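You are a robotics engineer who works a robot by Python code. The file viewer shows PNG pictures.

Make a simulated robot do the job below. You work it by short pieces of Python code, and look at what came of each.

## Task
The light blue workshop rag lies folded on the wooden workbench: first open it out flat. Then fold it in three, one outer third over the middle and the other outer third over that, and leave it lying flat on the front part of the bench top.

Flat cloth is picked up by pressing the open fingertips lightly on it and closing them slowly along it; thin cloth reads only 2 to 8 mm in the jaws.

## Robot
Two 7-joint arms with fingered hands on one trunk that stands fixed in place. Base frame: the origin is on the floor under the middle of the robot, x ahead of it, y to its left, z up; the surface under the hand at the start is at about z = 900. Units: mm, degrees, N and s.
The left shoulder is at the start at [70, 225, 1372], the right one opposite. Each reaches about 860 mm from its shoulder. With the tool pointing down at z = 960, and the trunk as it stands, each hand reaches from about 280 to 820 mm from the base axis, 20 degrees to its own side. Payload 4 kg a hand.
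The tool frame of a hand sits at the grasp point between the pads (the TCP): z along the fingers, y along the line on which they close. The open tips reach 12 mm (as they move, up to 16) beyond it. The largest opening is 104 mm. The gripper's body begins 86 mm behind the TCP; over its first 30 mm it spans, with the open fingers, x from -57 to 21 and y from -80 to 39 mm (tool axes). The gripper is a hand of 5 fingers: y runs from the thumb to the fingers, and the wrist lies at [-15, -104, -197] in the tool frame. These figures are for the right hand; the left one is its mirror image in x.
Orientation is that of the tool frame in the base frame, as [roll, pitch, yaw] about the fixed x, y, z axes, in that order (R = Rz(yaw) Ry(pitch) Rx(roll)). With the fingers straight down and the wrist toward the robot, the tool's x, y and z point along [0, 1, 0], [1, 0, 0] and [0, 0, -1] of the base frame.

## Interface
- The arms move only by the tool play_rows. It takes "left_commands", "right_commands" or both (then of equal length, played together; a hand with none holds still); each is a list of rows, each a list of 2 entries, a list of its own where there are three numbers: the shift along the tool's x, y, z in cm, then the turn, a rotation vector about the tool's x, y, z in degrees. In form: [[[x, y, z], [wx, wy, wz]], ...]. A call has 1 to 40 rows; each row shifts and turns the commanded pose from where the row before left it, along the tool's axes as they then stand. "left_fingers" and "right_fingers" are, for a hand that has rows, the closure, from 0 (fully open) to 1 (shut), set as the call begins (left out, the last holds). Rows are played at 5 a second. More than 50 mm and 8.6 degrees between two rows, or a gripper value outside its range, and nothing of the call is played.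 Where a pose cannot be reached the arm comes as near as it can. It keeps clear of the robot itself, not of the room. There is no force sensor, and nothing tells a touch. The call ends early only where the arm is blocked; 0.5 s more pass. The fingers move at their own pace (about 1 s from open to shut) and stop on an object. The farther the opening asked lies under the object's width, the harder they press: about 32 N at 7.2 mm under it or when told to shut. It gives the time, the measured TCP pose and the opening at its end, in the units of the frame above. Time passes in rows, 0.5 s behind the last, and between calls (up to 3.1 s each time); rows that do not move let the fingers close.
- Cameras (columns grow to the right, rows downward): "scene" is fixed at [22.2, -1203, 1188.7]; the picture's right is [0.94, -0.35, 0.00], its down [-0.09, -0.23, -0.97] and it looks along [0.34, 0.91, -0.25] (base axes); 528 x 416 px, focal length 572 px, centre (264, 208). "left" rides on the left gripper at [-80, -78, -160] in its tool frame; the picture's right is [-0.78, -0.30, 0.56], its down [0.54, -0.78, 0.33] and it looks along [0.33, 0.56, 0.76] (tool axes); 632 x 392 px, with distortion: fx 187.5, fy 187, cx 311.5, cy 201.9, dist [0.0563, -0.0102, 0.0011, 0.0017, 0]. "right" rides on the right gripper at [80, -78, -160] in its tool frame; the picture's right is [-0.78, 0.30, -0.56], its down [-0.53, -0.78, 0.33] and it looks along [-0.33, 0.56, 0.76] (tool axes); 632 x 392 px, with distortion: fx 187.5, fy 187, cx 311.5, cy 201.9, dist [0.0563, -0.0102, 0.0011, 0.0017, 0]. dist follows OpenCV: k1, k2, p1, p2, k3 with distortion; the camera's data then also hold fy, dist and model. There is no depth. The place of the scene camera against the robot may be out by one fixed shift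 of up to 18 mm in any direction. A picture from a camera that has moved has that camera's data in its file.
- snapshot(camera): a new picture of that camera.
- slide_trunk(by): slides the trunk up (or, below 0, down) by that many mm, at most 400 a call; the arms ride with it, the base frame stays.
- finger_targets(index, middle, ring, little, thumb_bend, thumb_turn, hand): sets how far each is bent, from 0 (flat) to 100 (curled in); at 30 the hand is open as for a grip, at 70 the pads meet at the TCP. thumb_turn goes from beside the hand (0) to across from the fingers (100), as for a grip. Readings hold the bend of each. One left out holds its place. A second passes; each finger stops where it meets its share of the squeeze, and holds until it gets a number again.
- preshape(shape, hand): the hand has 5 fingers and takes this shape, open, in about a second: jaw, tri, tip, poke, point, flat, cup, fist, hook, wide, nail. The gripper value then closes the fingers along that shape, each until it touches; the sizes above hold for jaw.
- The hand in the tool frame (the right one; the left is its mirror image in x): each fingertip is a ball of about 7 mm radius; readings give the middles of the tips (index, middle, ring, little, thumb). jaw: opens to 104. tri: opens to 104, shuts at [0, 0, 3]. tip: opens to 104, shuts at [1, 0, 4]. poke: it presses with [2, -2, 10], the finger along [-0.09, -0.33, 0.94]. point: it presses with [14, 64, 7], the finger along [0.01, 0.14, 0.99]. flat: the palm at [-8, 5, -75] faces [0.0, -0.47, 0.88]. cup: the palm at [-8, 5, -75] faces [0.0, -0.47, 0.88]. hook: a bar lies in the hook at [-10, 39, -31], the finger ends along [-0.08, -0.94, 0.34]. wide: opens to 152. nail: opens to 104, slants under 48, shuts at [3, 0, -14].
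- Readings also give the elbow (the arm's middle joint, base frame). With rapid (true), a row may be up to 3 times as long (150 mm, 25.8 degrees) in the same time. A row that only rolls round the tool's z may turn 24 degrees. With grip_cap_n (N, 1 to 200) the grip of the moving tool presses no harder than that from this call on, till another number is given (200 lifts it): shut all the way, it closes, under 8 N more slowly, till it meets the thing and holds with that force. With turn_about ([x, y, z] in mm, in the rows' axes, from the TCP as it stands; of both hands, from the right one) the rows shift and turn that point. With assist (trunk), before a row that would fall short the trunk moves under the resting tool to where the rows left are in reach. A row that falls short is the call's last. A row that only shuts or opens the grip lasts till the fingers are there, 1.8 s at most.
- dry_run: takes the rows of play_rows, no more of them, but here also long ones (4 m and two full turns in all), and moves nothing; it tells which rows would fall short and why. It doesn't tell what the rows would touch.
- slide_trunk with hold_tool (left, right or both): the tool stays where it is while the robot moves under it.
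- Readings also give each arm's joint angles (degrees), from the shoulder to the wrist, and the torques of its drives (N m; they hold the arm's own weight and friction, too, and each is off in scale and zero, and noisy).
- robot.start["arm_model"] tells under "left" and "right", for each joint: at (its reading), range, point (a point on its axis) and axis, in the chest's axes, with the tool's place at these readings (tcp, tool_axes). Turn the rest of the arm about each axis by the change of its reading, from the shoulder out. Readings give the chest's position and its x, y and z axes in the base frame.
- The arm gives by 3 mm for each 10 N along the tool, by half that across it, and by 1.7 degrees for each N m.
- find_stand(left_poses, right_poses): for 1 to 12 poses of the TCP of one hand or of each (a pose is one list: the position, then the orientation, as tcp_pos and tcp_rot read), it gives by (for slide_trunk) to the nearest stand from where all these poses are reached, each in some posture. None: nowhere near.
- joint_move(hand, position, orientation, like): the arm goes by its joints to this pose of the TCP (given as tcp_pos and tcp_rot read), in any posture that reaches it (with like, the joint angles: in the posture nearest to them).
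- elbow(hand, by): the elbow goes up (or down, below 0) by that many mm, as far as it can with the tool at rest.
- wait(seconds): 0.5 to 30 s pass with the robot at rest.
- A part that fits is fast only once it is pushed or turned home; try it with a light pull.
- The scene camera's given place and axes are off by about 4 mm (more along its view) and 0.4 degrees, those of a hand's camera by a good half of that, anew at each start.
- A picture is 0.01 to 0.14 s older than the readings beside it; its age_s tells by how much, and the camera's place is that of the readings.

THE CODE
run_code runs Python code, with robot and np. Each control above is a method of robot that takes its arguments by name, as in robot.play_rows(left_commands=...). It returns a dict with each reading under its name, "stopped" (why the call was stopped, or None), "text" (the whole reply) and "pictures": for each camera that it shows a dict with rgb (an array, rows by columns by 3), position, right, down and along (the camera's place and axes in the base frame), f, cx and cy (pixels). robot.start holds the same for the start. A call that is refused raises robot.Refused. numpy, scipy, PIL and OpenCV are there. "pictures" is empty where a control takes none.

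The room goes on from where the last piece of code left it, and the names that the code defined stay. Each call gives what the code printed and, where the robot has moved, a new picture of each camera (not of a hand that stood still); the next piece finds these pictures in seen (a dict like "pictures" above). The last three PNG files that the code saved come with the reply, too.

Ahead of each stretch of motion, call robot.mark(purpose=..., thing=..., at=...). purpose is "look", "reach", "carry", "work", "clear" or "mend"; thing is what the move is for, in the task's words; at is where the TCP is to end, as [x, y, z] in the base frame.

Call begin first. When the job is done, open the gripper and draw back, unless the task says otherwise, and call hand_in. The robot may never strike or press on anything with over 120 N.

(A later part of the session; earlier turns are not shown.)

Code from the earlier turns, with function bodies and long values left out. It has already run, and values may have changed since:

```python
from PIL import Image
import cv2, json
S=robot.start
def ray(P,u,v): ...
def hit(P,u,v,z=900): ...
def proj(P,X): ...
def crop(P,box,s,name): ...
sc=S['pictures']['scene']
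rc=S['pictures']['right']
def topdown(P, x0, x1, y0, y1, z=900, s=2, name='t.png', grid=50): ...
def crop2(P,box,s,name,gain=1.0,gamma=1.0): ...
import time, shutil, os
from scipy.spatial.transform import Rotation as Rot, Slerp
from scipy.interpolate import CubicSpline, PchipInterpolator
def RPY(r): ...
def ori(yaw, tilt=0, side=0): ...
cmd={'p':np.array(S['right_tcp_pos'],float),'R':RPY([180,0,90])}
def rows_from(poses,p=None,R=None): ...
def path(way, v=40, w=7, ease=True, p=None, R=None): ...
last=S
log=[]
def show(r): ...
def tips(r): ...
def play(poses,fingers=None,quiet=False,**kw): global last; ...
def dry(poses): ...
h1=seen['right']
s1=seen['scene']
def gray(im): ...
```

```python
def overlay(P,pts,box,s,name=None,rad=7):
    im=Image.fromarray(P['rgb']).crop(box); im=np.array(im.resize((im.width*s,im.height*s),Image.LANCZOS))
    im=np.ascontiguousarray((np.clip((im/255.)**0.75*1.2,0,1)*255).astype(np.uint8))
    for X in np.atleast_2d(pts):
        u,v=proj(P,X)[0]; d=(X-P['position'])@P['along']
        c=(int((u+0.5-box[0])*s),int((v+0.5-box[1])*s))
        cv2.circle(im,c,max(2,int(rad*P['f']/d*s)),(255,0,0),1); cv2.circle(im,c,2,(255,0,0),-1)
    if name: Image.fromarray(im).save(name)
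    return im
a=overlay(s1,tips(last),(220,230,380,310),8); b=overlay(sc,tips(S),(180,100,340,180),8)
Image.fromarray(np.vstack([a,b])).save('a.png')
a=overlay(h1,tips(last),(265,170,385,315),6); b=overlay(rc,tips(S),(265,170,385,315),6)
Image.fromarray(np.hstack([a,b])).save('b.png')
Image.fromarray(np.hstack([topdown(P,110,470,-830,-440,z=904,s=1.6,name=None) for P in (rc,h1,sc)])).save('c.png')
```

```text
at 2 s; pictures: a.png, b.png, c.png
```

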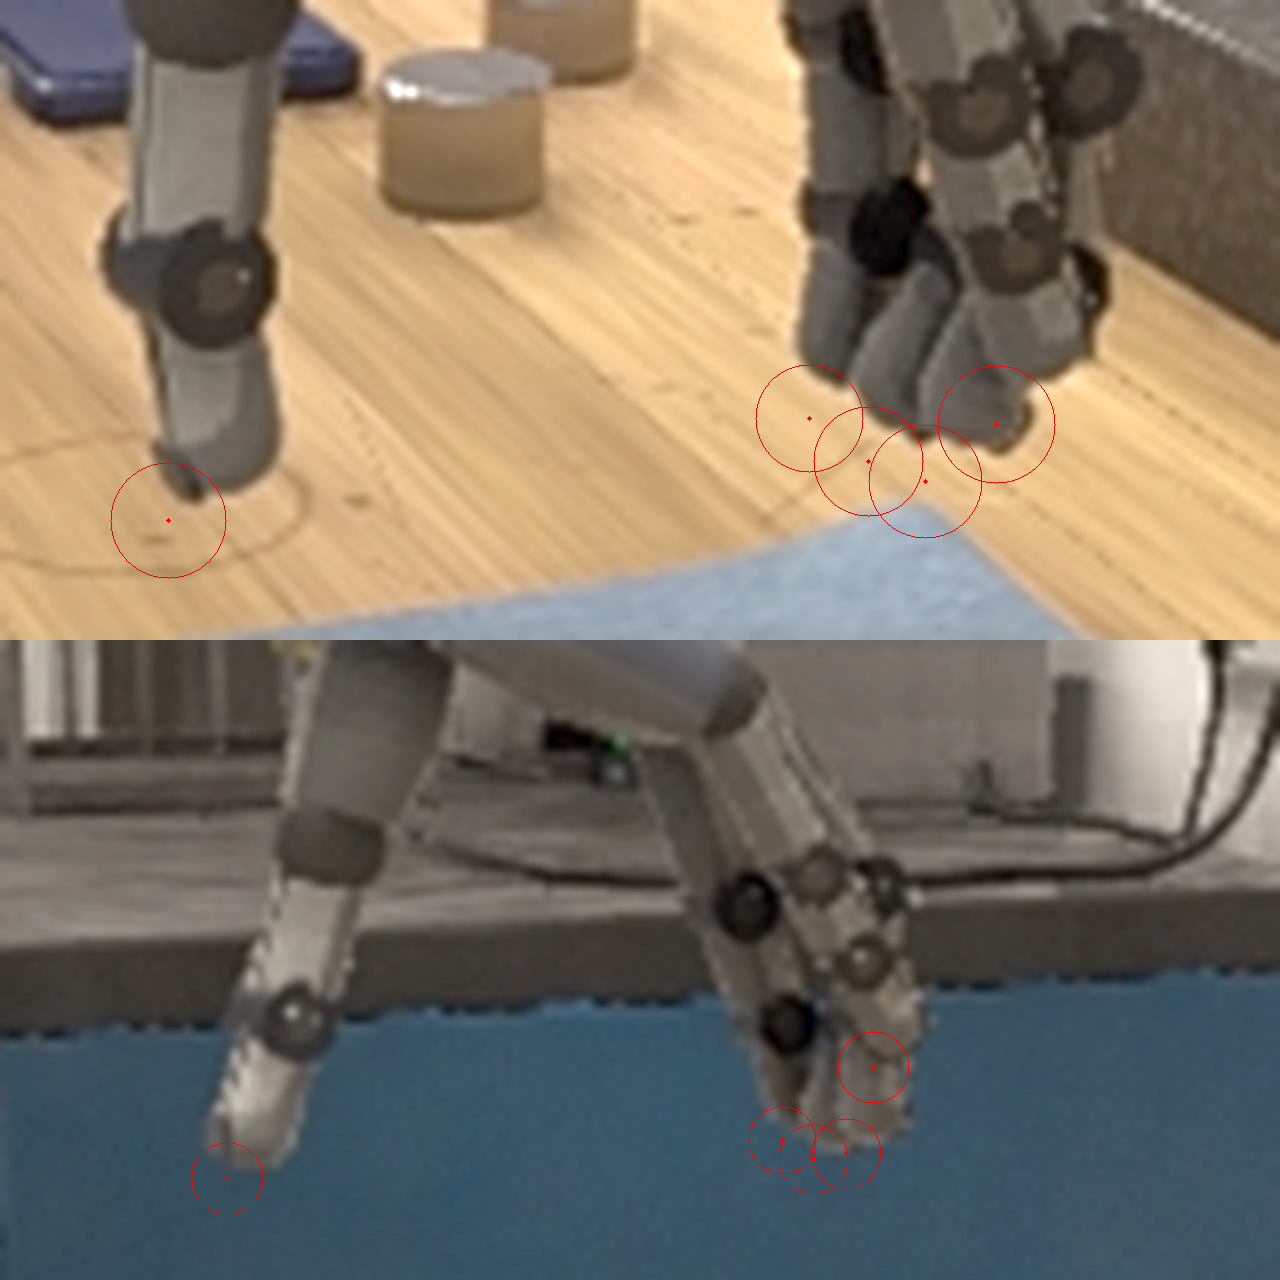

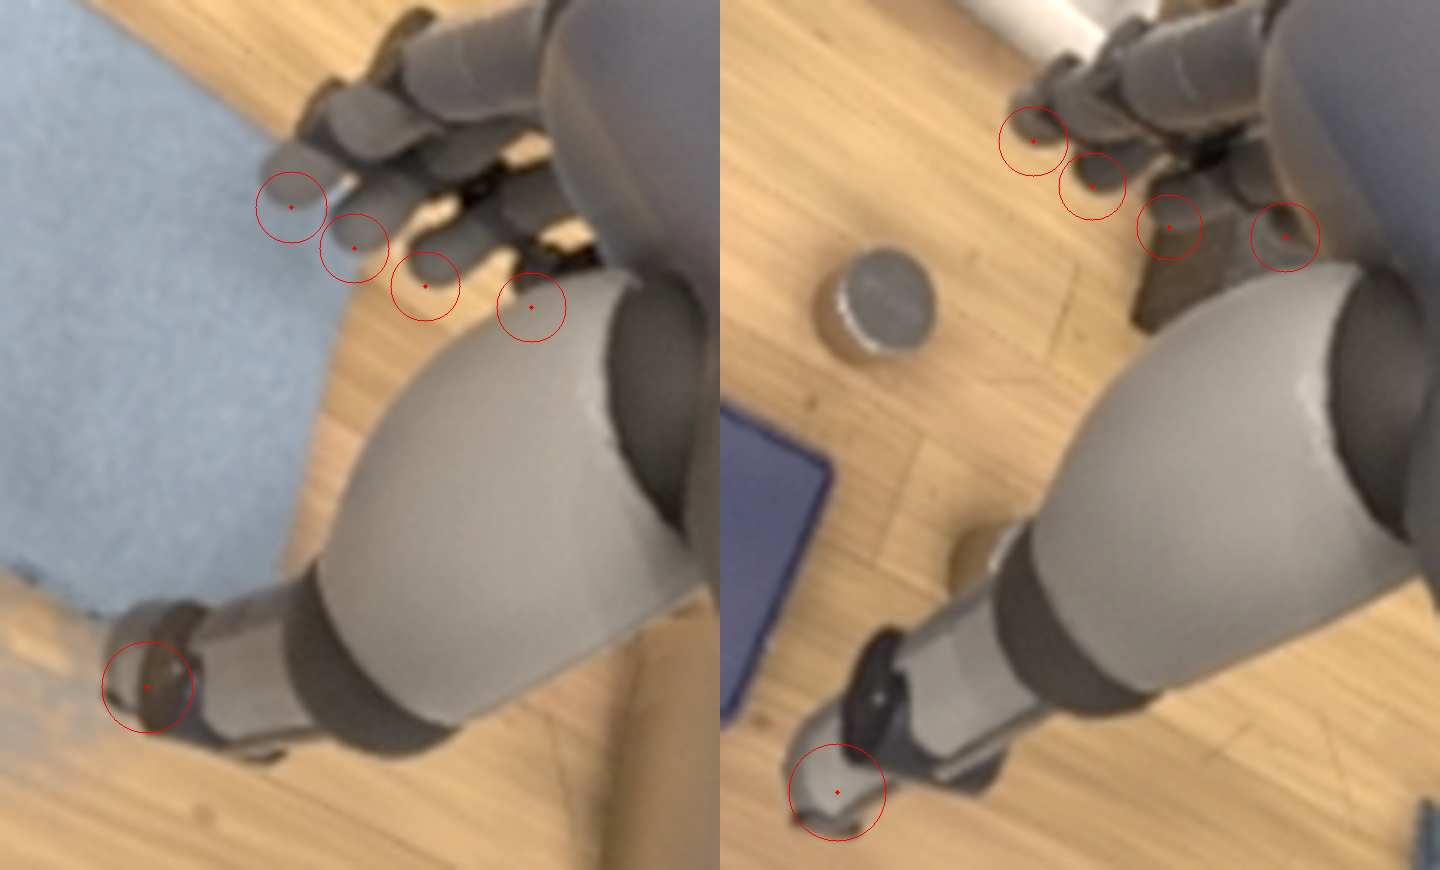

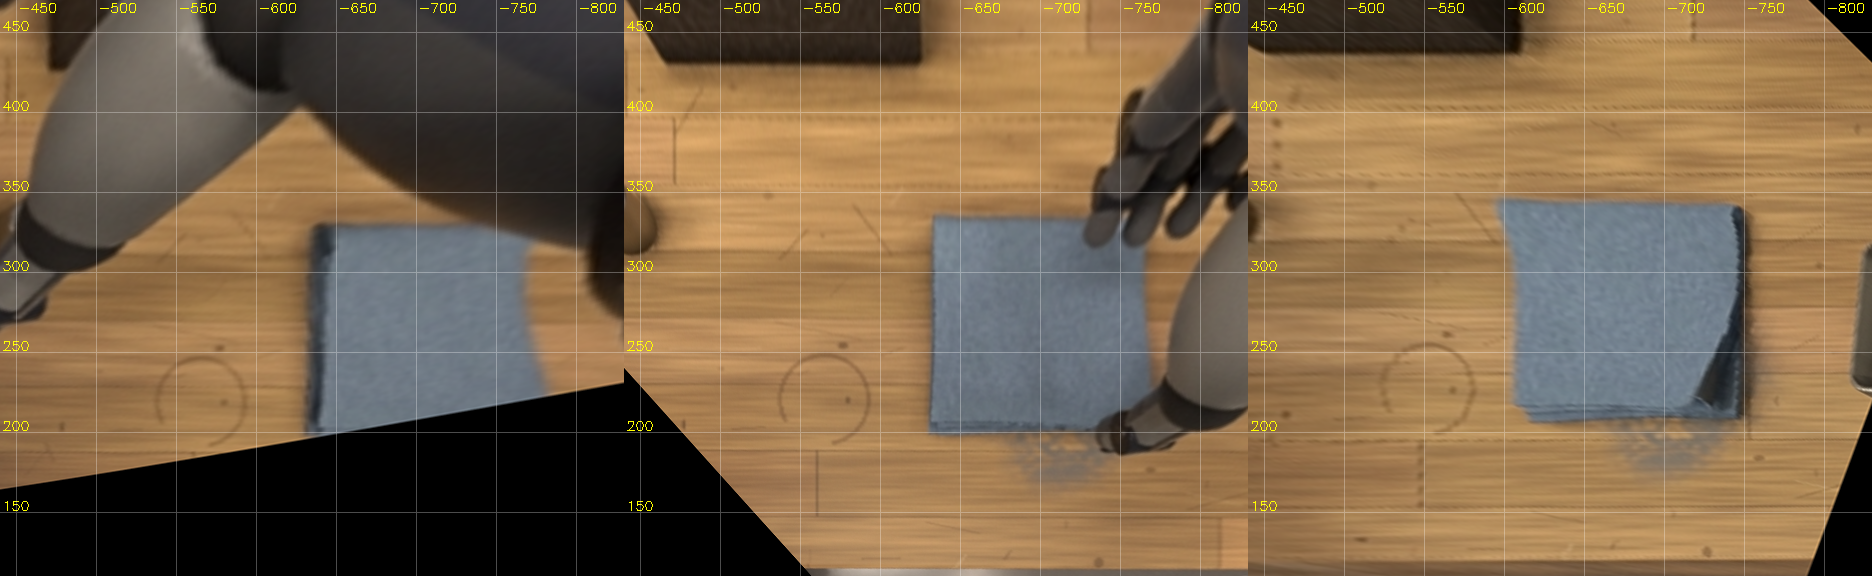

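```python
from scipy.optimize import least_squares
def td2px(P,c,r,z=904,s=1.6,x1=470,y1=-440): return proj(P,[x1-r/s,y1-c/s,z])[0]
feats=[{'rc':(219,348),'h1':(219,345),'sc':(196,334)},{'rc':(231,401),'h1':(224,400),'sc':(208,389)},{'h1':(474,563),'sc':(458,552)},{'h1':(297,63),'sc':(273,53)},{'rc':(50,70),'h1':(43,63)},{'h1':(193,450),'sc':(172,442)},{'h1':(227,203),'sc':(208,193)},{'h1':(464,53),'sc':(445,42)}]
cams={'rc':rc,'h1':h1,'sc':sc}
obs=[{k:td2px(cams[k],*v) for k,v in f.items()} for f in feats]
cp=lambda u,v,b,s:np.array([b[0]+u/s-0.5,b[1]+v/s-0.5])
T1=tips(last);T0=tips(S)
tobs=[('sc',T1[4],cp(222,440,(220,230),8)),('sc',T1[0],cp(850,335,(220,230),8)),('sc',T1[1],cp(905,385,(220,230),8)),('sc',T1[2],cp(975,395,(220,230),8)),('sc',T0[4],cp(255,490,(180,100),8)),('sc',T0[2],cp(875,475,(180,100),8)),
('h1',T1[0],cp(295,175,(265,170),6)),('h1',T1[1],cp(365,220,(265,170),6)),('h1',T1[2],cp(440,258,(265,170),6)),('h1',T1[4],cp(150,665,(265,170),6)),('rc',T0[0],cp(320,115,(265,170),6)),('rc',T0[1],cp(380,165,(265,170),6)),('rc',T0[4],cp(110,775,(265,170),6))]
def adj(P,d):
    Q=dict(P); M=np.stack([P['right'],P['down'],P['along']],1)
    Q['position']=np.array(P['position'])+M@d[:3]; M2=M@Rot.from_rotvec(np.radians(d[3:6])).as_matrix()
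    Q['right'],Q['down'],Q['along']=M2.T; return Q
def res(x):
    C={'rc':adj(rc,x[:6]),'h1':adj(h1,x[:6]),'sc':adj(sc,x[6:12])}; z=x[12]; o=[]
    for i,f in enumerate(obs):
        X=[x[13+2*i],x[14+2*i],z]
        for k,uv in f.items(): o+=list((proj(C[k],X)[0]-uv)/0.6)
    for k,X,uv in tobs: o+=list((proj(C[k],X)[0]-uv)/1.8)
    o+=list(x[:3]/2)+list(x[3:6]/0.25)+list(x[6:9]/10)+list(x[9:12]/0.35)
    return np.array(o)
x0=np.r_[np.zeros(12),903,np.concatenate([hit(h1,*f['h1'],904)[:2] for f in obs])]
so=least_squares(res,x0); cov=np.linalg.inv(so.jac.T@so.jac)
print(so.x[:13].round(2),np.sqrt(np.diag(cov))[:13].round(2),so.cost)
DH,DS,ZB=so.x[:6],so.x[6:12],so.x[12]
H=lambda P:adj(P,DH); SC=lambda P:adj(P,DS)
def tri(*a):
    A=np.zeros((3,3));b=np.zeros(3);rs=[]
    for P,uv in a:
        o,d=ray(P,*uv);M=np.eye(3)-np.outer(d,d);A+=M;b+=M@o;rs.append((o,M))
    X=np.linalg.solve(A,b);return X.round(1),[round(float(np.linalg.norm(M@(X-o))),1) for o,M in rs]
print('top far-left',tri((H(h1),cp(143,692,(190,145),8)),(SC(sc),cp(165,138,(230,300),13))))
print('bottom far-left',tri((H(h1),cp(97,738,(190,145),8)),(SC(sc),cp(82,203,(230,300),13))))
print('top far-right',tri((H(h1),cp(577,97,(190,145),8)),(SC(sc),cp(712,107,(215,275),6))))
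for n,uv in dict(botnear=cp(655,905,(230,300),13),nearright=cp(1100,305,(320,325),14)).items(): print(n,hit(SC(sc),*uv,ZB+1).round(1))
for z in (910,915,920,925): print('loop top',hit(SC(sc),*cp(685,690,(230,300),13),z).round(1),'loop low',hit(SC(sc),*cp(645,780,(230,300),13),z-7).round(1))
Image.fromarray(np.hstack([topdown(P,150,380,-800,-590,z=ZB+5,s=4,name=None,grid=20) for P in (H(h1),SC(sc))])).save('c.png')
```

```text
[-6.8000e-01  4.0800e+00  2.9600e+00 -2.2000e-01 -1.7000e-01 -2.8000e-01
 -8.0600e+00  8.8400e+00 -3.7700e+00  1.0000e-02  2.6000e-01  0.0000e+00
  9.0201e+02] [0.91 0.79 0.86 0.14 0.2  0.11 2.31 2.38 2.89 0.19 0.19 0.15 0.83] 14.697395064290685
top far-left (array([ 202. , -634.8,  908.5]), [0.4, 0.4])
bottom far-left (array([ 195.3, -633.4,  902.9]), [0.0, 0.0])
top far-right (array([ 318.6, -635.9,  914.5]), [1.4, 1.4])
botnear [ 197.3 -760.6  903. ]
nearright [ 326.1 -761.6  903. ]
loop top [ 206.4 -744.1  910. ] loop low [ 203.4 -743.8  903. ]
loop top [ 202.8 -752.7  915. ] loop low [ 199.9 -752.1  908. ]
loop top [ 199.2 -761.2  920. ] loop low [ 196.5 -760.4  913. ]
loop top [ 195.6 -769.7  925. ] loop low [ 193.1 -768.7  918. ]
at 2 s; pictures: c.png
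```

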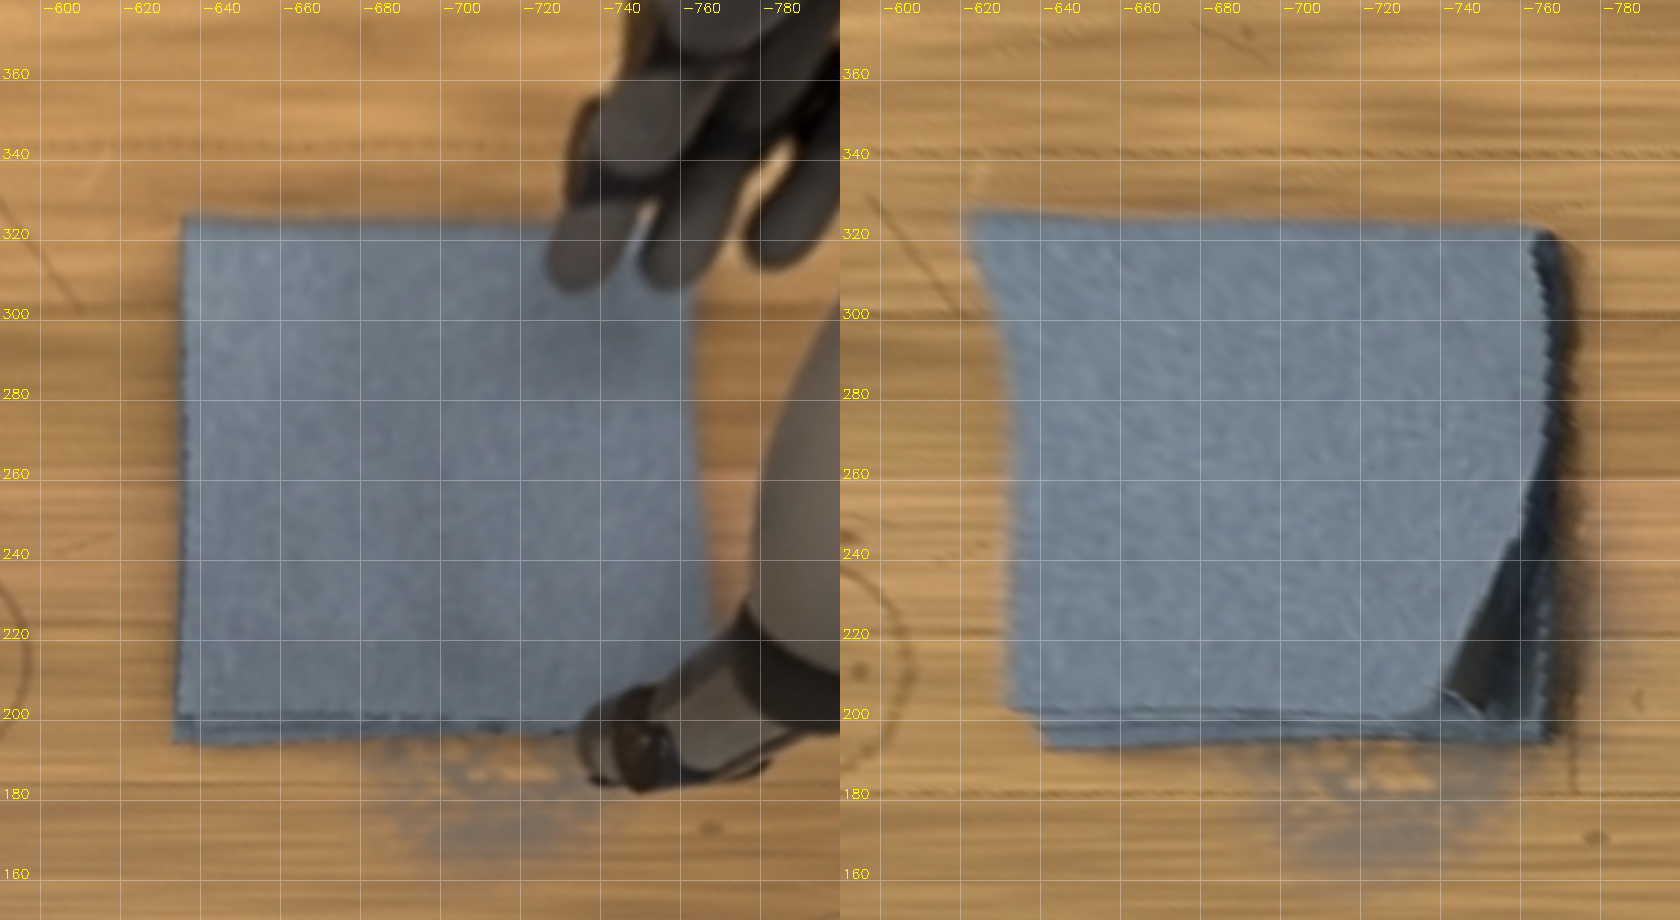

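```python
def tcp_for(X,R,pt): return np.array(X,float)-R.apply(pt)
R1=ori(90,-6)
pt=np.array([-2.5,44,4.0])
p1=tcp_for([315,-741,906.3+7],R1,pt); print(p1, R1.apply([0,-44,3])+p1)
robot.mark(purpose="reach",thing="light blue workshop rag",at=p1.round().tolist())
ps=path([(p1+[-6,3,18],R1),(p1+[0,0,5],R1)],v=25)+[(p1+[0,0,2],R1),(p1,R1)]
r=play(ps)
def views(box_s=(220,250,420,390),ss=6,box_h=(170,110,400,330),sh=5):
    global s_,h_
    s_=SC(robot.snapshot(camera='scene')['pictures']['scene']); h_=H(robot.snapshot(camera='right')['pictures']['right'])
    crop2(s_,box_s,ss,'a.png',1.2,0.8); crop2(h_,box_h,sh,'b.png',1.25,0.8)
views()
```

```text
[ 271.65915046 -738.5         921.87733997] [ 227.58660167 -738.5         923.49302666]
t 4.2 stopped None tcp [271.2, -737.4, 921.3] [-173.8, 0.0, 90.1] w 73.1 cmd [ 271.7 -738.5  921.9]
  joints [-20.7, 54.3, 38.6, 52.0, 83.3, -62.8, -62.3] elbow [20.9, -499.3, 1194.4] chest [-1.1, -0.2, 1371.4]
  torq [1.49, 17.31, 5.35, 3.88, 0.6, 0.3, -0.21] bend [42.0, 42.0, 42.0, 43.0, 43.0, 99.0]
  tips(base) [[314.3, -732.0, 912.6], [314.7, -748.0, 912.6], [314.8, -763.9, 916.4], [316.8, -779.9, 929.5], [226.8, -737.2, 923.0]]
at 4 s; pictures: scene, right, a.png, b.png
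```

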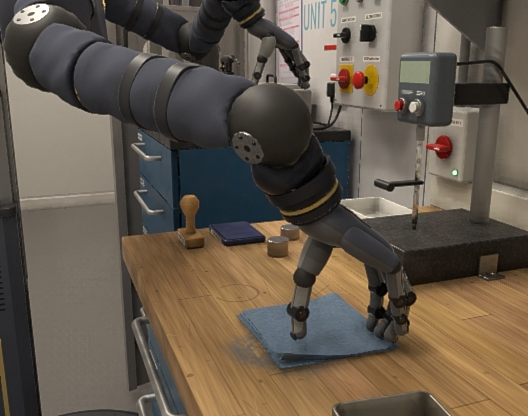

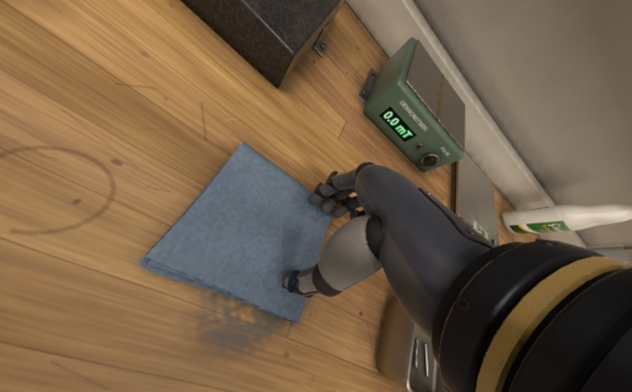

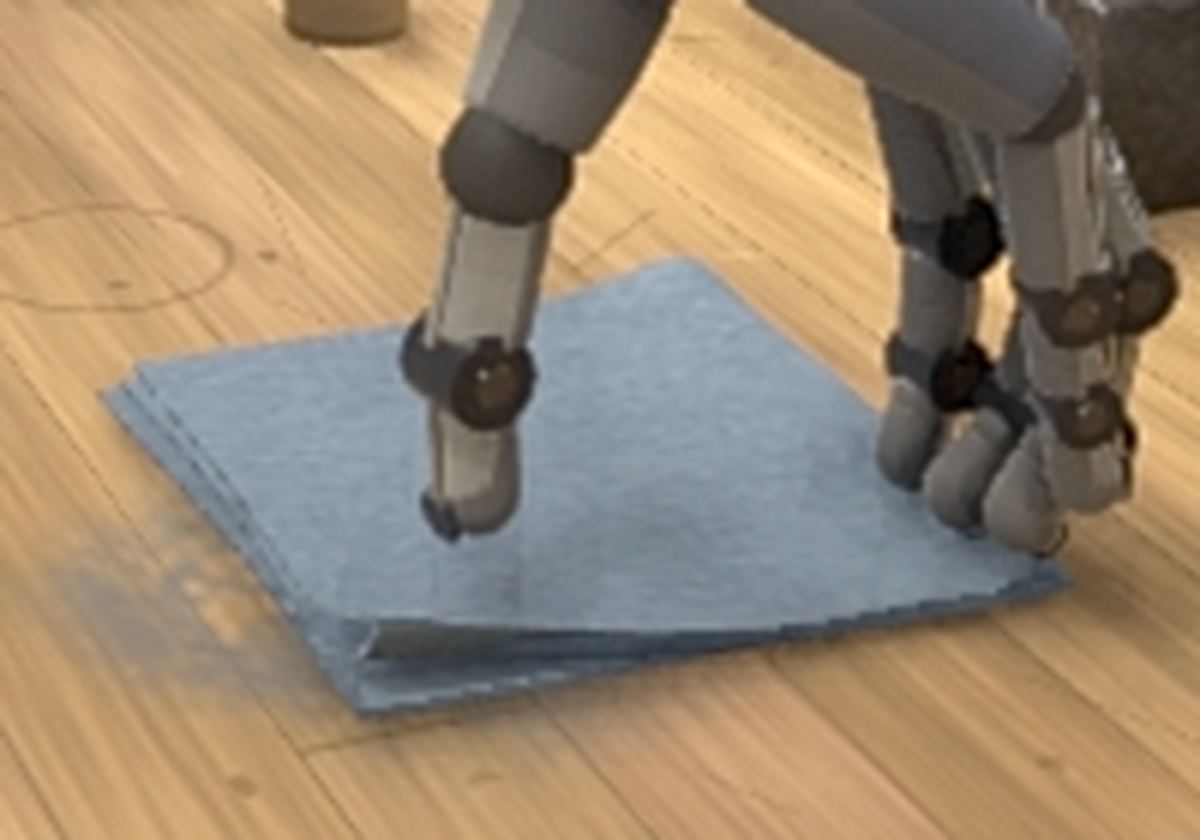

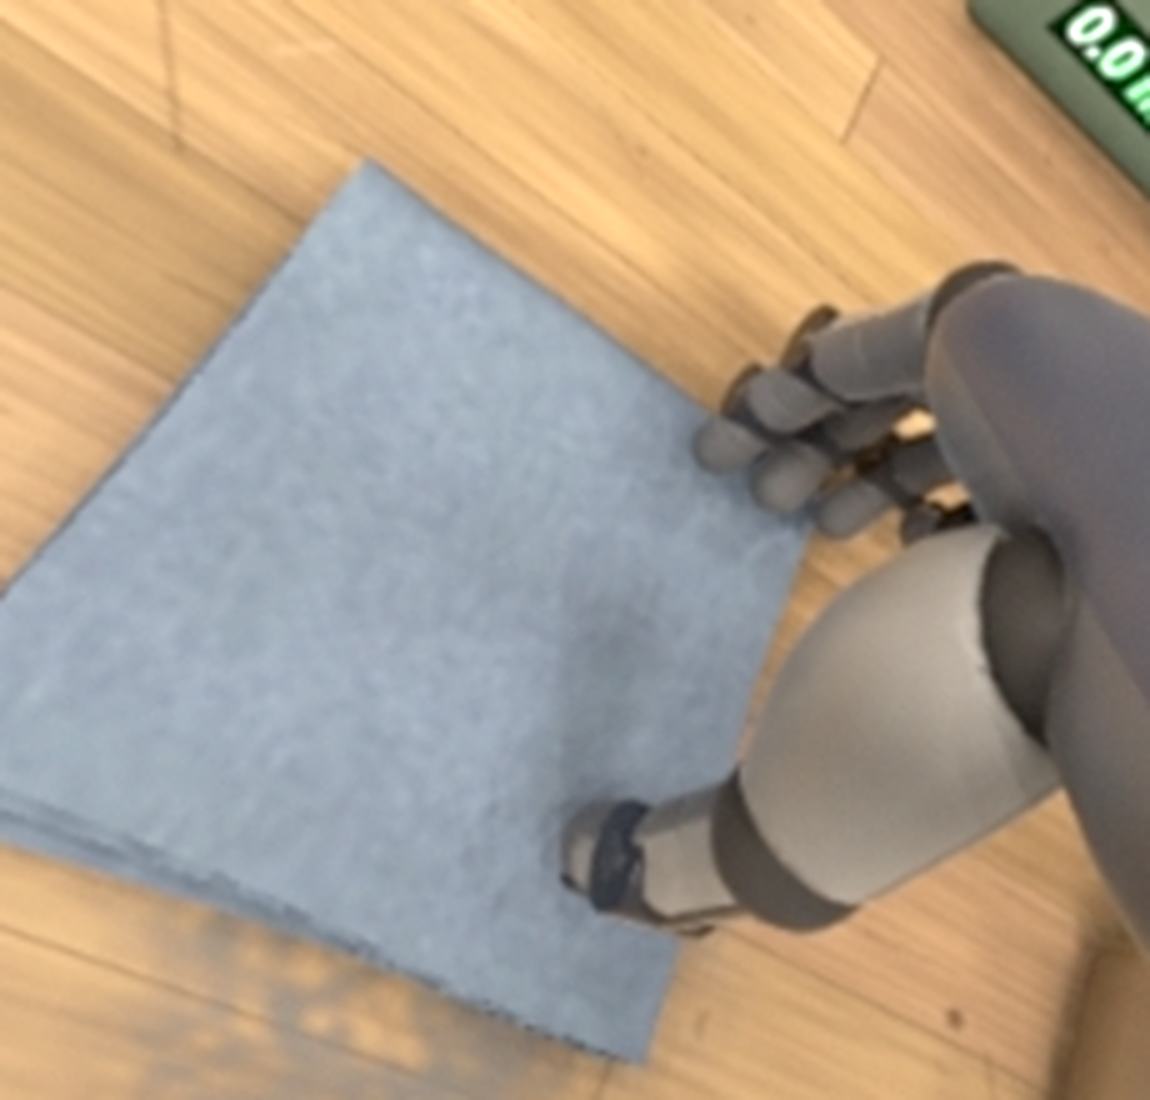

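```python
h2raw=seen['right']; s2raw=seen['scene']; r2=last
def big(P,box,s):
    im=Image.fromarray(P['rgb']).crop(box); im=np.array(im.resize((im.width*s,im.height*s),Image.LANCZOS))
    return (np.clip((im/255.)**0.75*1.2,0,1)*255).astype(np.uint8)
b=(320,290,420,360)
Image.fromarray(np.vstack([big(s1,b,10),overlay(s_,tips(last),b,10)])).save('a.png')
def dog(im):
    a=gray(im); return cv2.GaussianBlur(a,(0,0),1.5)-cv2.GaussianBlur(a,(0,0),8)
def shift(Pa,Pb,x0,x1,y0,y1,z,m=8):
    a=dog(topdown(Pa,x0,x1,y0,y1,z=z,s=3,name=None,grid=0)); b=dog(topdown(Pb,x0-m,x1+m,y0-m,y1+m,z=z,s=3,name=None,grid=0))
    mm=cv2.matchTemplate(b,a,cv2.TM_CCOEFF_NORMED); i=np.unravel_index(mm.argmax(),mm.shape)
    return round(float(mm.max()),2),(-(np.array(i)-3*m)/3).round(1)
for z in (900,902,904):
    print(z,[shift(H(h1),H(h2raw),*bx,z) for bx in [(185,260,-610,-560),(140,190,-760,-680),(345,460,-740,-630)]],shift(H(rc),H(h2raw),185,270,-610,-550,z))
for z in (905,907,909,911): print(z,shift(H(h1),H(h2raw),215,300,-710,-645,z))
print('loop',tri((h_,cp(645,1062,(170,110),5)),(SC(sc),cp(685,690,(230,300),13))))
print('nested',tri((h_,cp(365,158,(170,110),5)),(H(h1),cp(577,97,(190,145),8))))
```

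```text
900 [(0.58, array([-1. , -1.7])), (0.26, array([-0.7, -1. ])), (0.69, array([-1.7, -0.7]))] (0.27, array([-0.3, -0.7]))
902 [(0.58, array([-0.7, -2. ])), (0.26, array([ 0., -1.])), (0.69, array([-1.7, -1.3]))] (0.28, array([-0.7, -3.7]))
904 [(0.57, array([ 0. , -2.3])), (0.25, array([ 0.7, -1. ])), (0.68, array([-1.3, -1.3]))] (0.28, array([-1. , -6.3]))
905 (0.89, array([-1.3, -1. ]))
907 (0.89, array([-1. , -1.3]))
909 (0.88, array([-0.3, -1.3]))
911 (0.87, array([ 0. , -1.7]))
loop (array([ 199.5, -761.4,  920.1]), [0.3, 0.3])
nested (array([ 322.4, -636.7,  910.8]), [0.9, 0.9])
at 4 s; pictures: a.png
```

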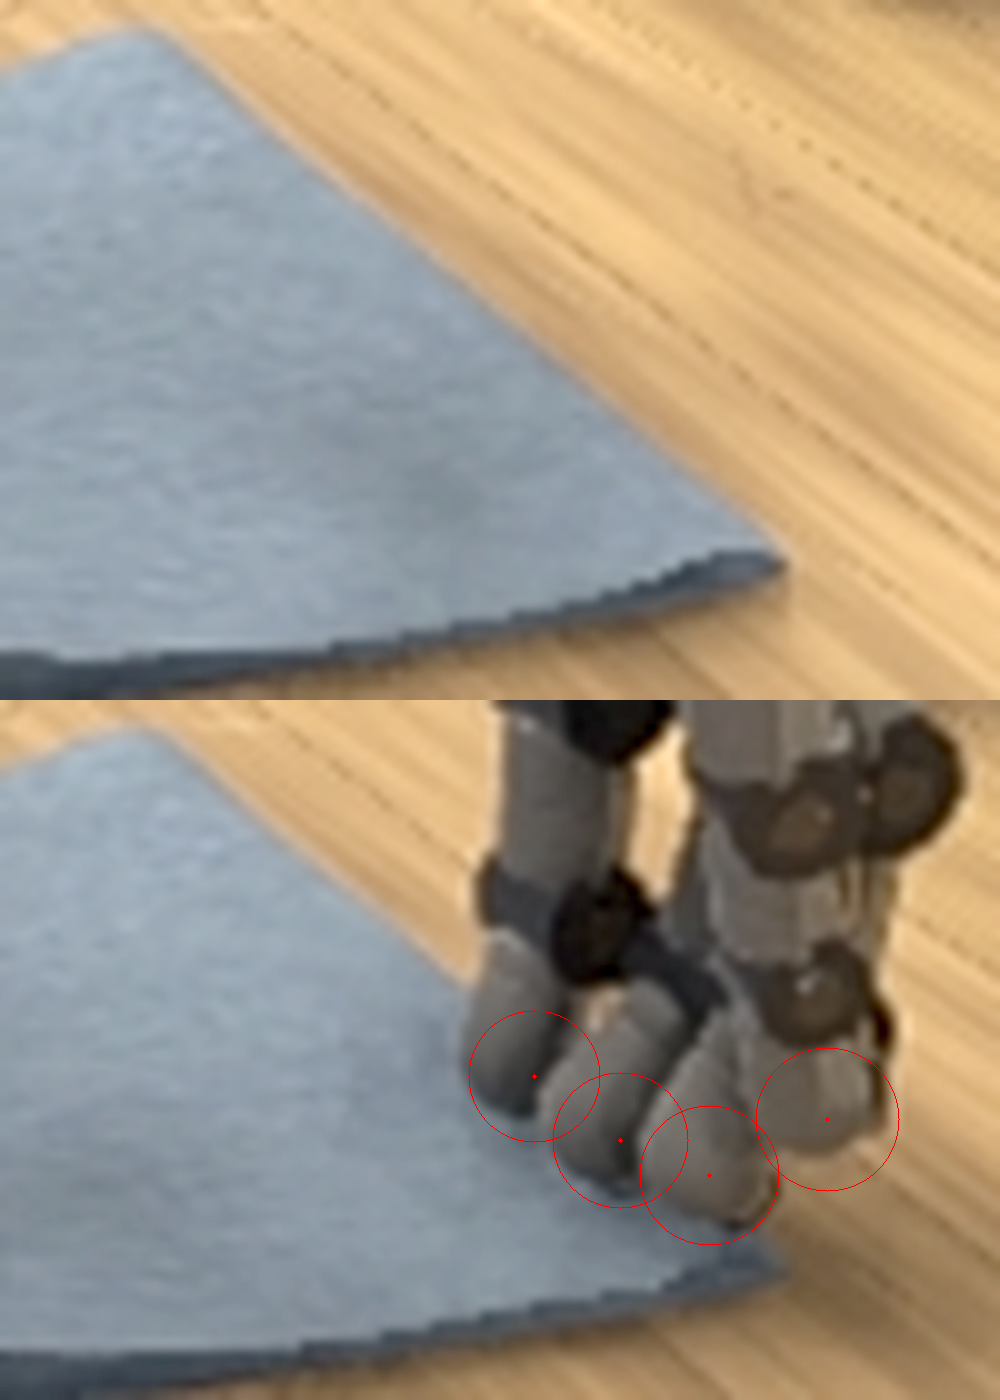

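```python
robot.mark(purpose="work",thing="light blue workshop rag",at=(p1+[-57,75,-2.5]).round().tolist())
d=np.array([-57,75,0.]);u=d/np.linalg.norm(d); p2=p1+[0,0,-2.5]
r=play([(p1+[0,0,-1.5],R1),(p2,R1),(p2,R1),(p2+u*3,R1),(p2+u*7,R1),(p2+u*11,R1)])
views()
print([shift(H(h2raw),h_,215,280,-700,-645,907,m=14)])
```

```text
t 5.7 stopped None tcp [264.3, -729.8, 919.5] [-174.1, 0.1, 90.0] w 72.7 cmd [ 265.  -729.7  919.4]
  joints [-23.8, 52.6, 40.7, 55.7, 83.0, -62.3, -61.0] elbow [7.4, -496.1, 1192.2] chest [-1.2, -0.0, 1371.4]
  torq [0.74, 16.31, 5.01, 3.25, 0.5, 0.01, -0.24] bend [42.0, 42.0, 42.0, 43.0, 43.0, 99.0]
  tips(base) [[307.5, -724.5, 911.0], [306.7, -740.9, 910.6], [307.8, -756.4, 914.8], [309.8, -772.4, 928.0], [219.9, -729.5, 921.0]]
[(0.84, array([-6.3,  6. ]))]
at 6 s; pictures: scene, right, a.png, b.png
```

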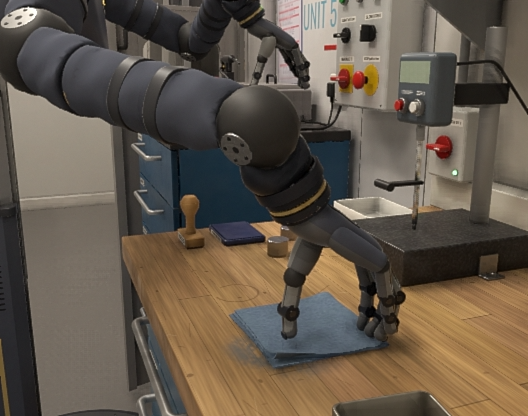

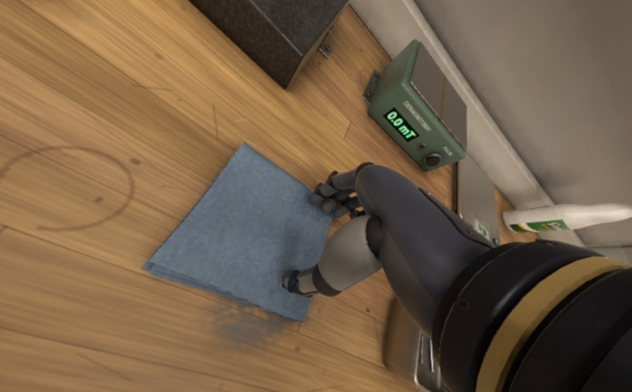

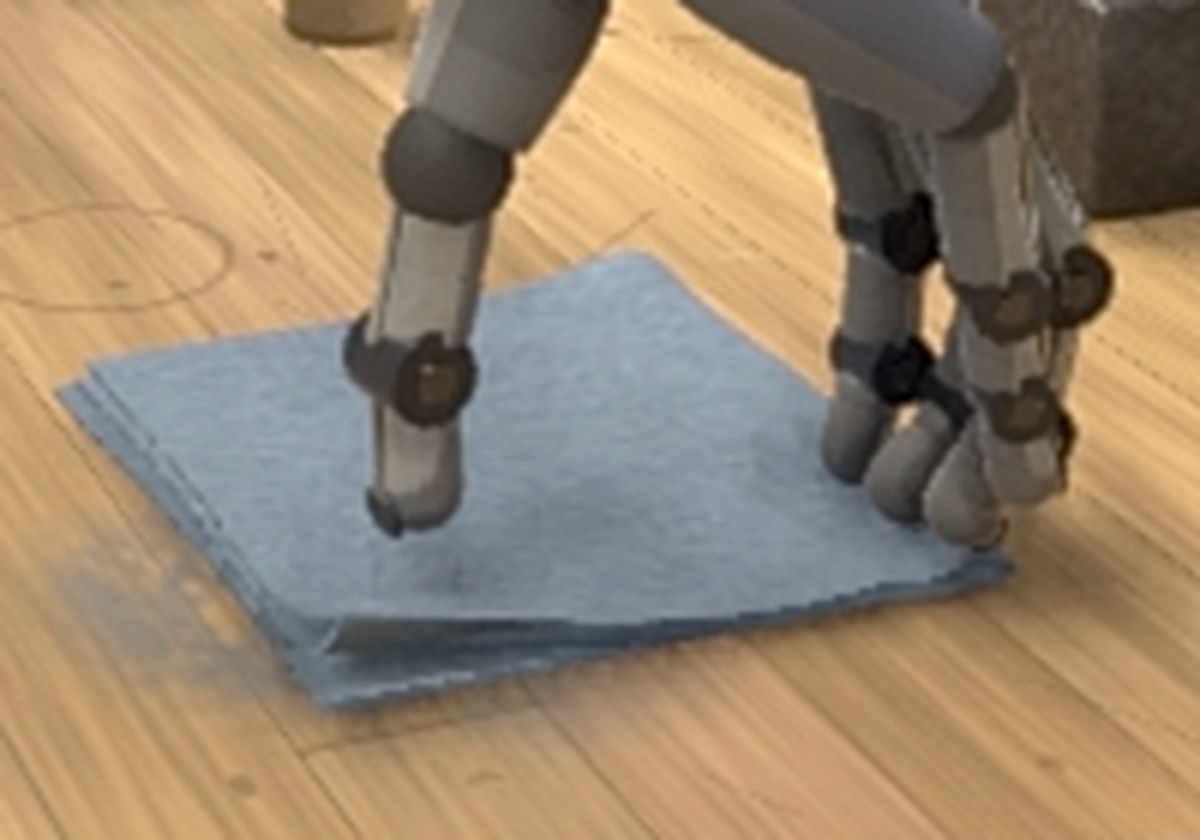

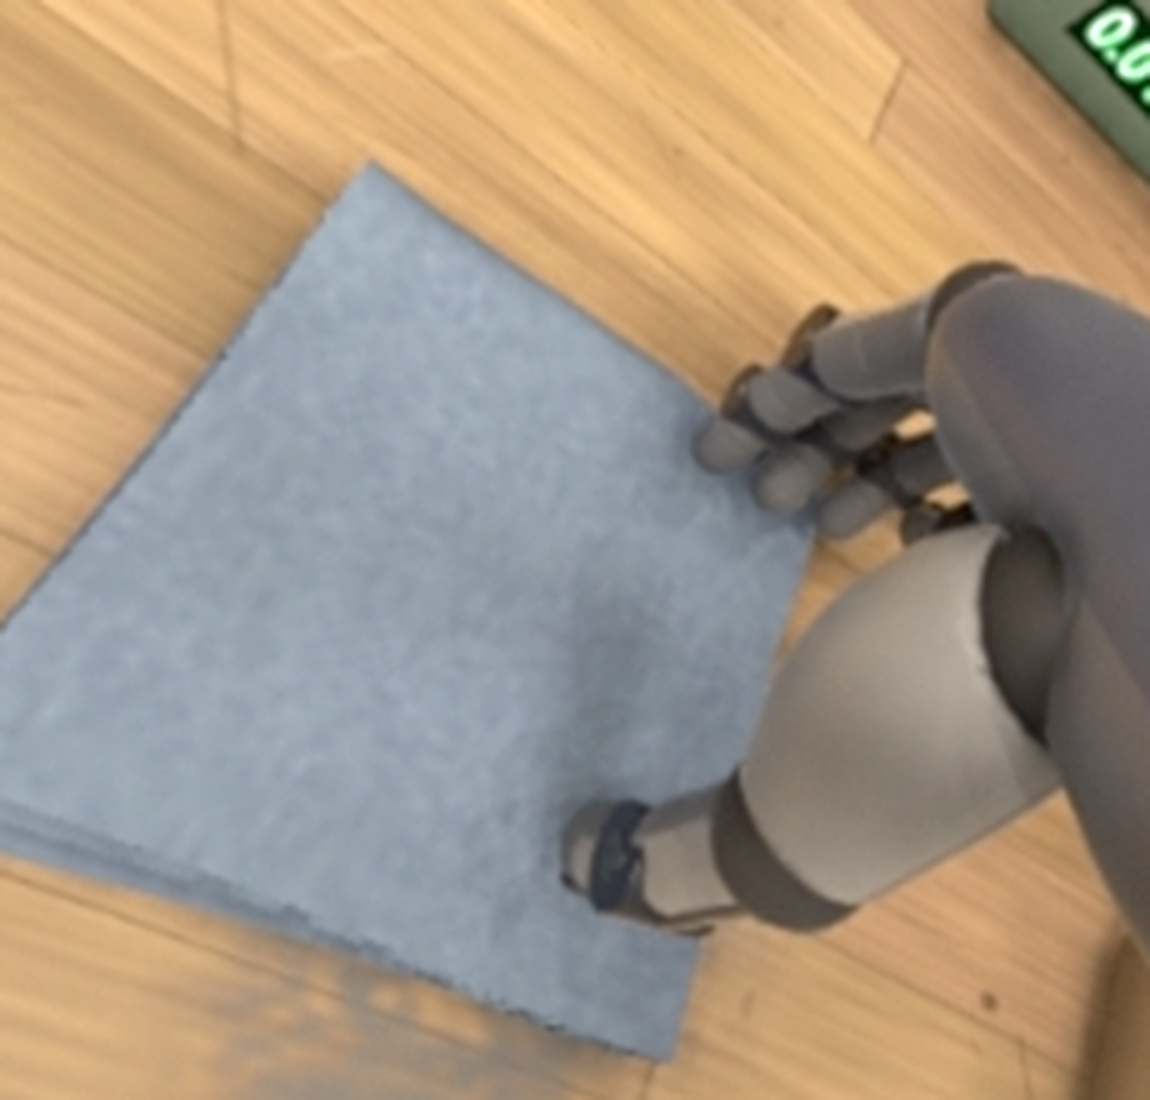

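```python
F0=cmd['p']+R1.apply(pt)
def at(F,R,pt=pt): return (tcp_for(F,R,pt),R)
ps=[at(F0+np.array([-29,30,0])*k,ori(90-6*k,-6)) for k in (0.1,0.27,0.46,0.65,0.84,1.0)]
r=play(ps)
def both(x0=100,x1=440,y0=-860,y1=-520,z=903,s=2.6,name='c.png',grid=50):
    Image.fromarray(np.hstack([topdown(P,x0,x1,y0,y1,z=z,s=s,name=None,grid=grid) for P in (h_,s_)])).save(name)
views(box_s=(170,240,400,390),ss=5,box_h=(150,110,400,340),sh=4); both()
```

```text
t 7.4 stopped None tcp [237.2, -695.1, 919.5] [-174.1, 0.2, 84.1] w 71.9 cmd [ 236.5 -695.2  919.4]
  joints [-35.3, 45.1, 47.5, 71.9, 78.4, -59.0, -48.3] elbow [-48.6, -467.8, 1184.9] chest [-1.3, 0.1, 1371.4]
  torq [-0.84, 13.99, 5.56, 3.24, 0.49, 0.13, -0.24] bend [42.0, 42.0, 42.0, 43.0, 43.0, 99.0]
  tips(base) [[280.7, -694.3, 911.0], [279.0, -710.4, 911.5], [277.8, -726.1, 914.9], [278.1, -742.1, 928.1], [193.1, -690.2, 921.0]]
at 7 s; pictures: scene, right, a.png, b.png, c.png
```

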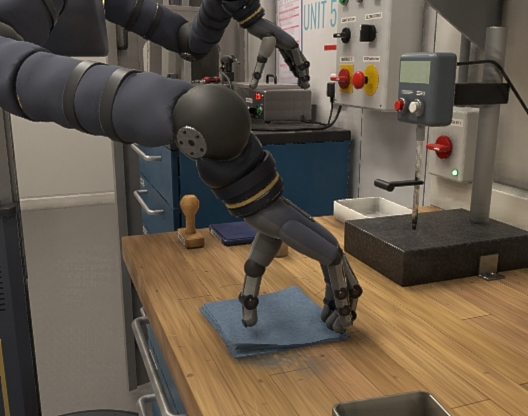

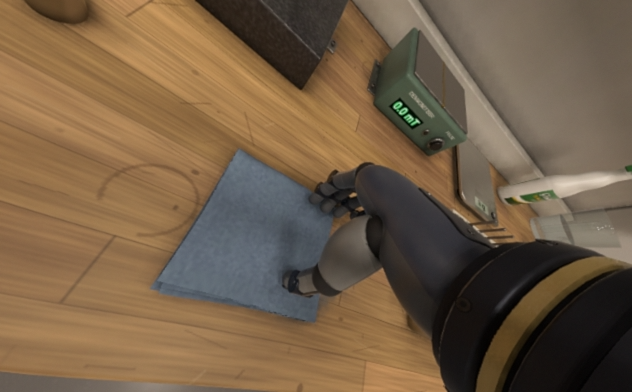

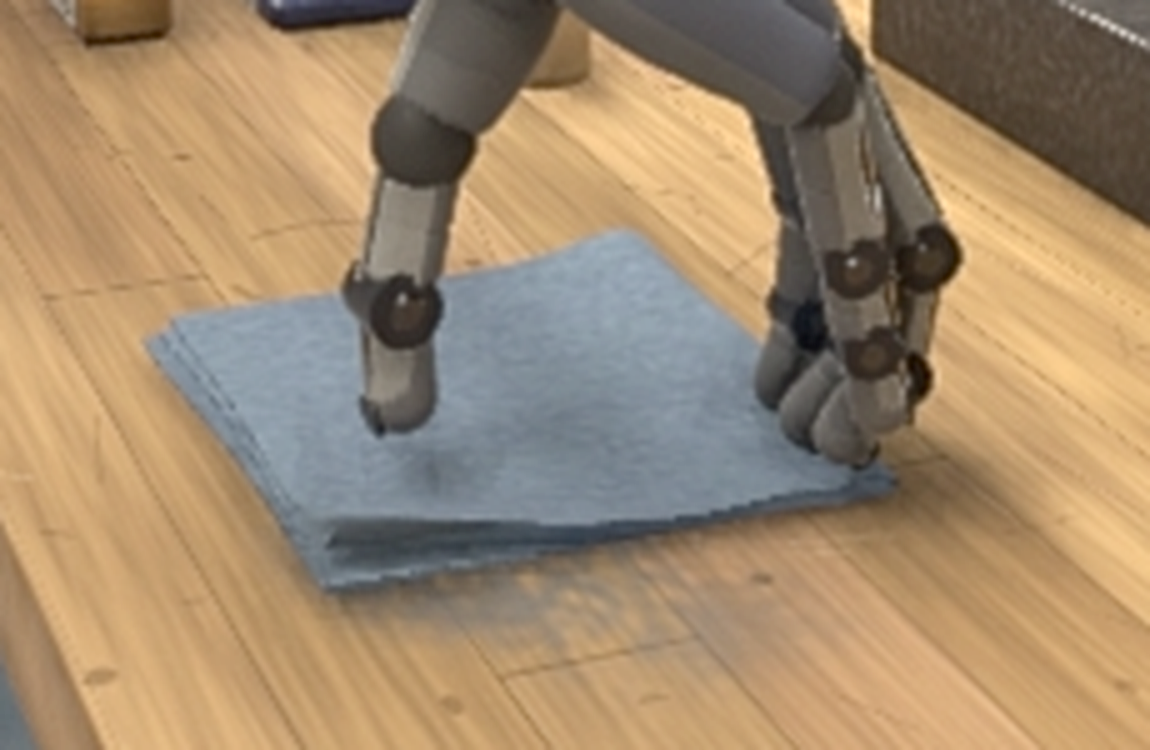

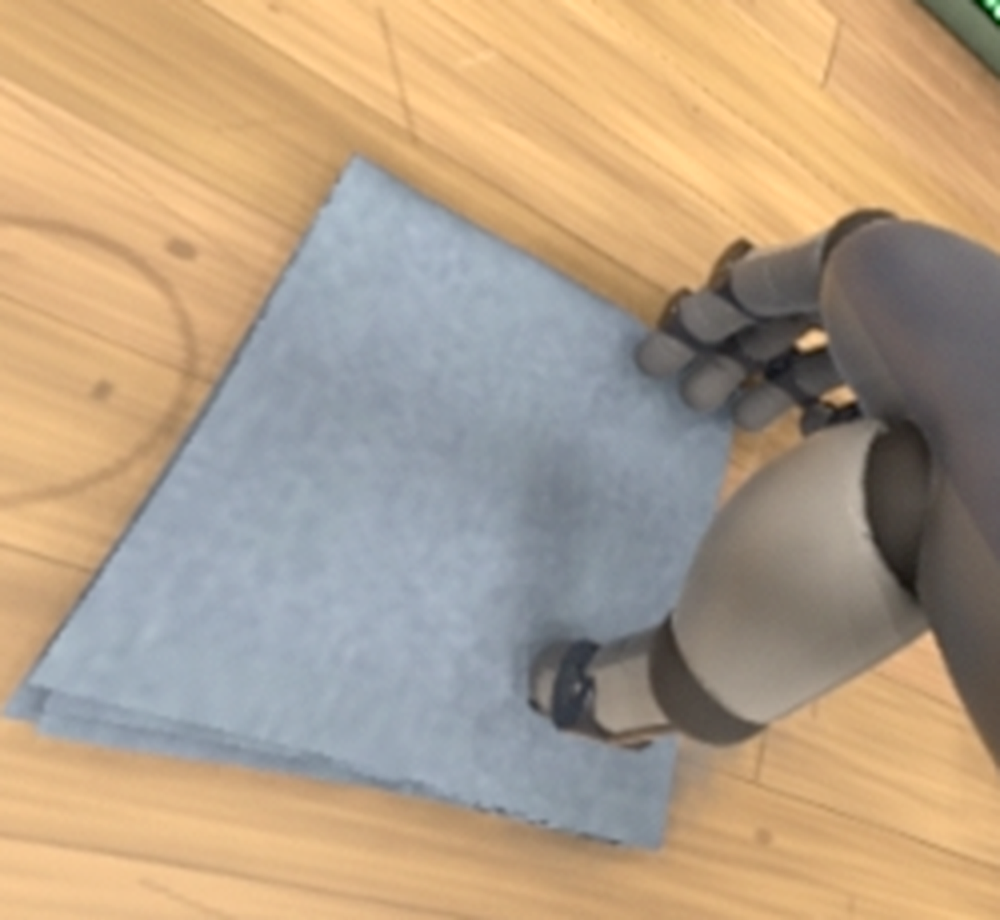

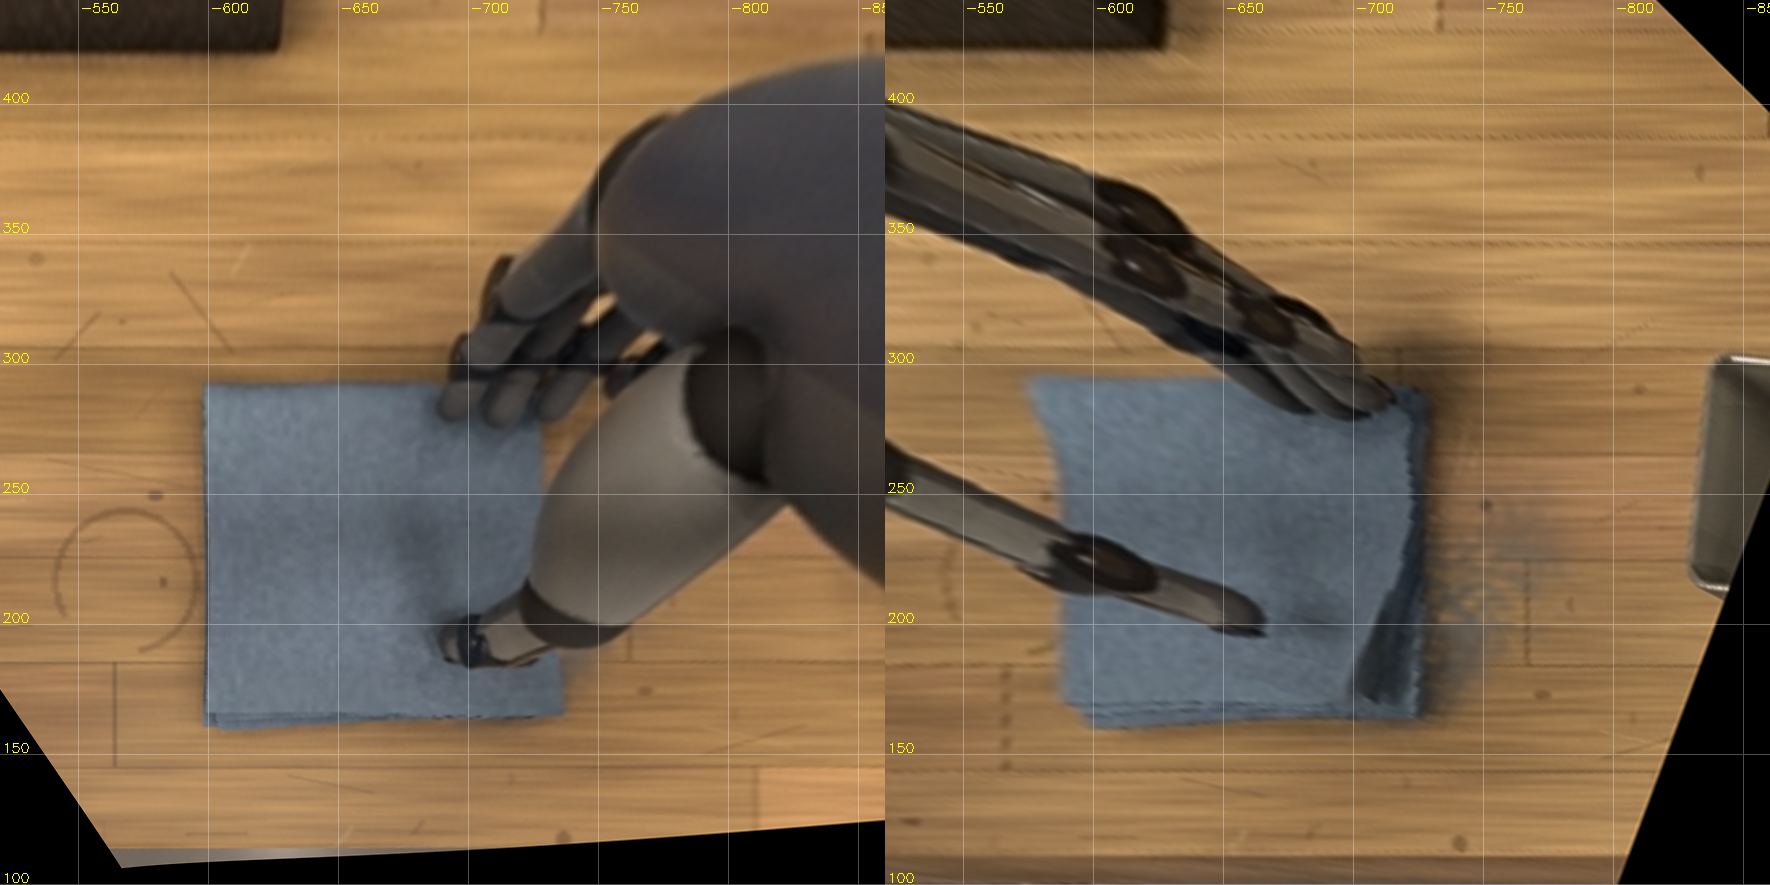

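```python
F0=cmd['p']+cmd['R'].apply(pt)
ps=[at(F0+np.array([-24,36,0])*k,ori(84-6*k,-6)) for k in (0.1,0.27,0.46,0.65,0.84,1.0)]
r=play(ps)
views(box_s=(160,250,360,370),ss=6,box_h=(130,110,400,350),sh=4); both(y0=-800,y1=-480)
```

```text
t 9.0 stopped None tcp [212.9, -653.6, 918.6] [-174.3, -0.1, 78.3] w 71.3 cmd [ 213.5 -654.8  919.4]
  joints [-42.9, 37.7, 50.1, 85.6, 72.9, -55.6, -36.1] elbow [-93.6, -438.4, 1180.6] chest [-0.6, 0.2, 1373.8]
  torq [-2.53, 11.89, 6.35, 3.67, 0.49, 0.35, -0.23] bend [42.0, 42.0, 42.0, 43.0, 43.0, 99.0]
  tips(base) [[256.3, -657.2, 910.3], [253.0, -673.0, 910.6], [250.2, -688.5, 914.0], [248.8, -704.6, 927.2], [169.5, -644.3, 919.9]]
at 9 s; pictures: scene, right, a.png, b.png, c.png
```

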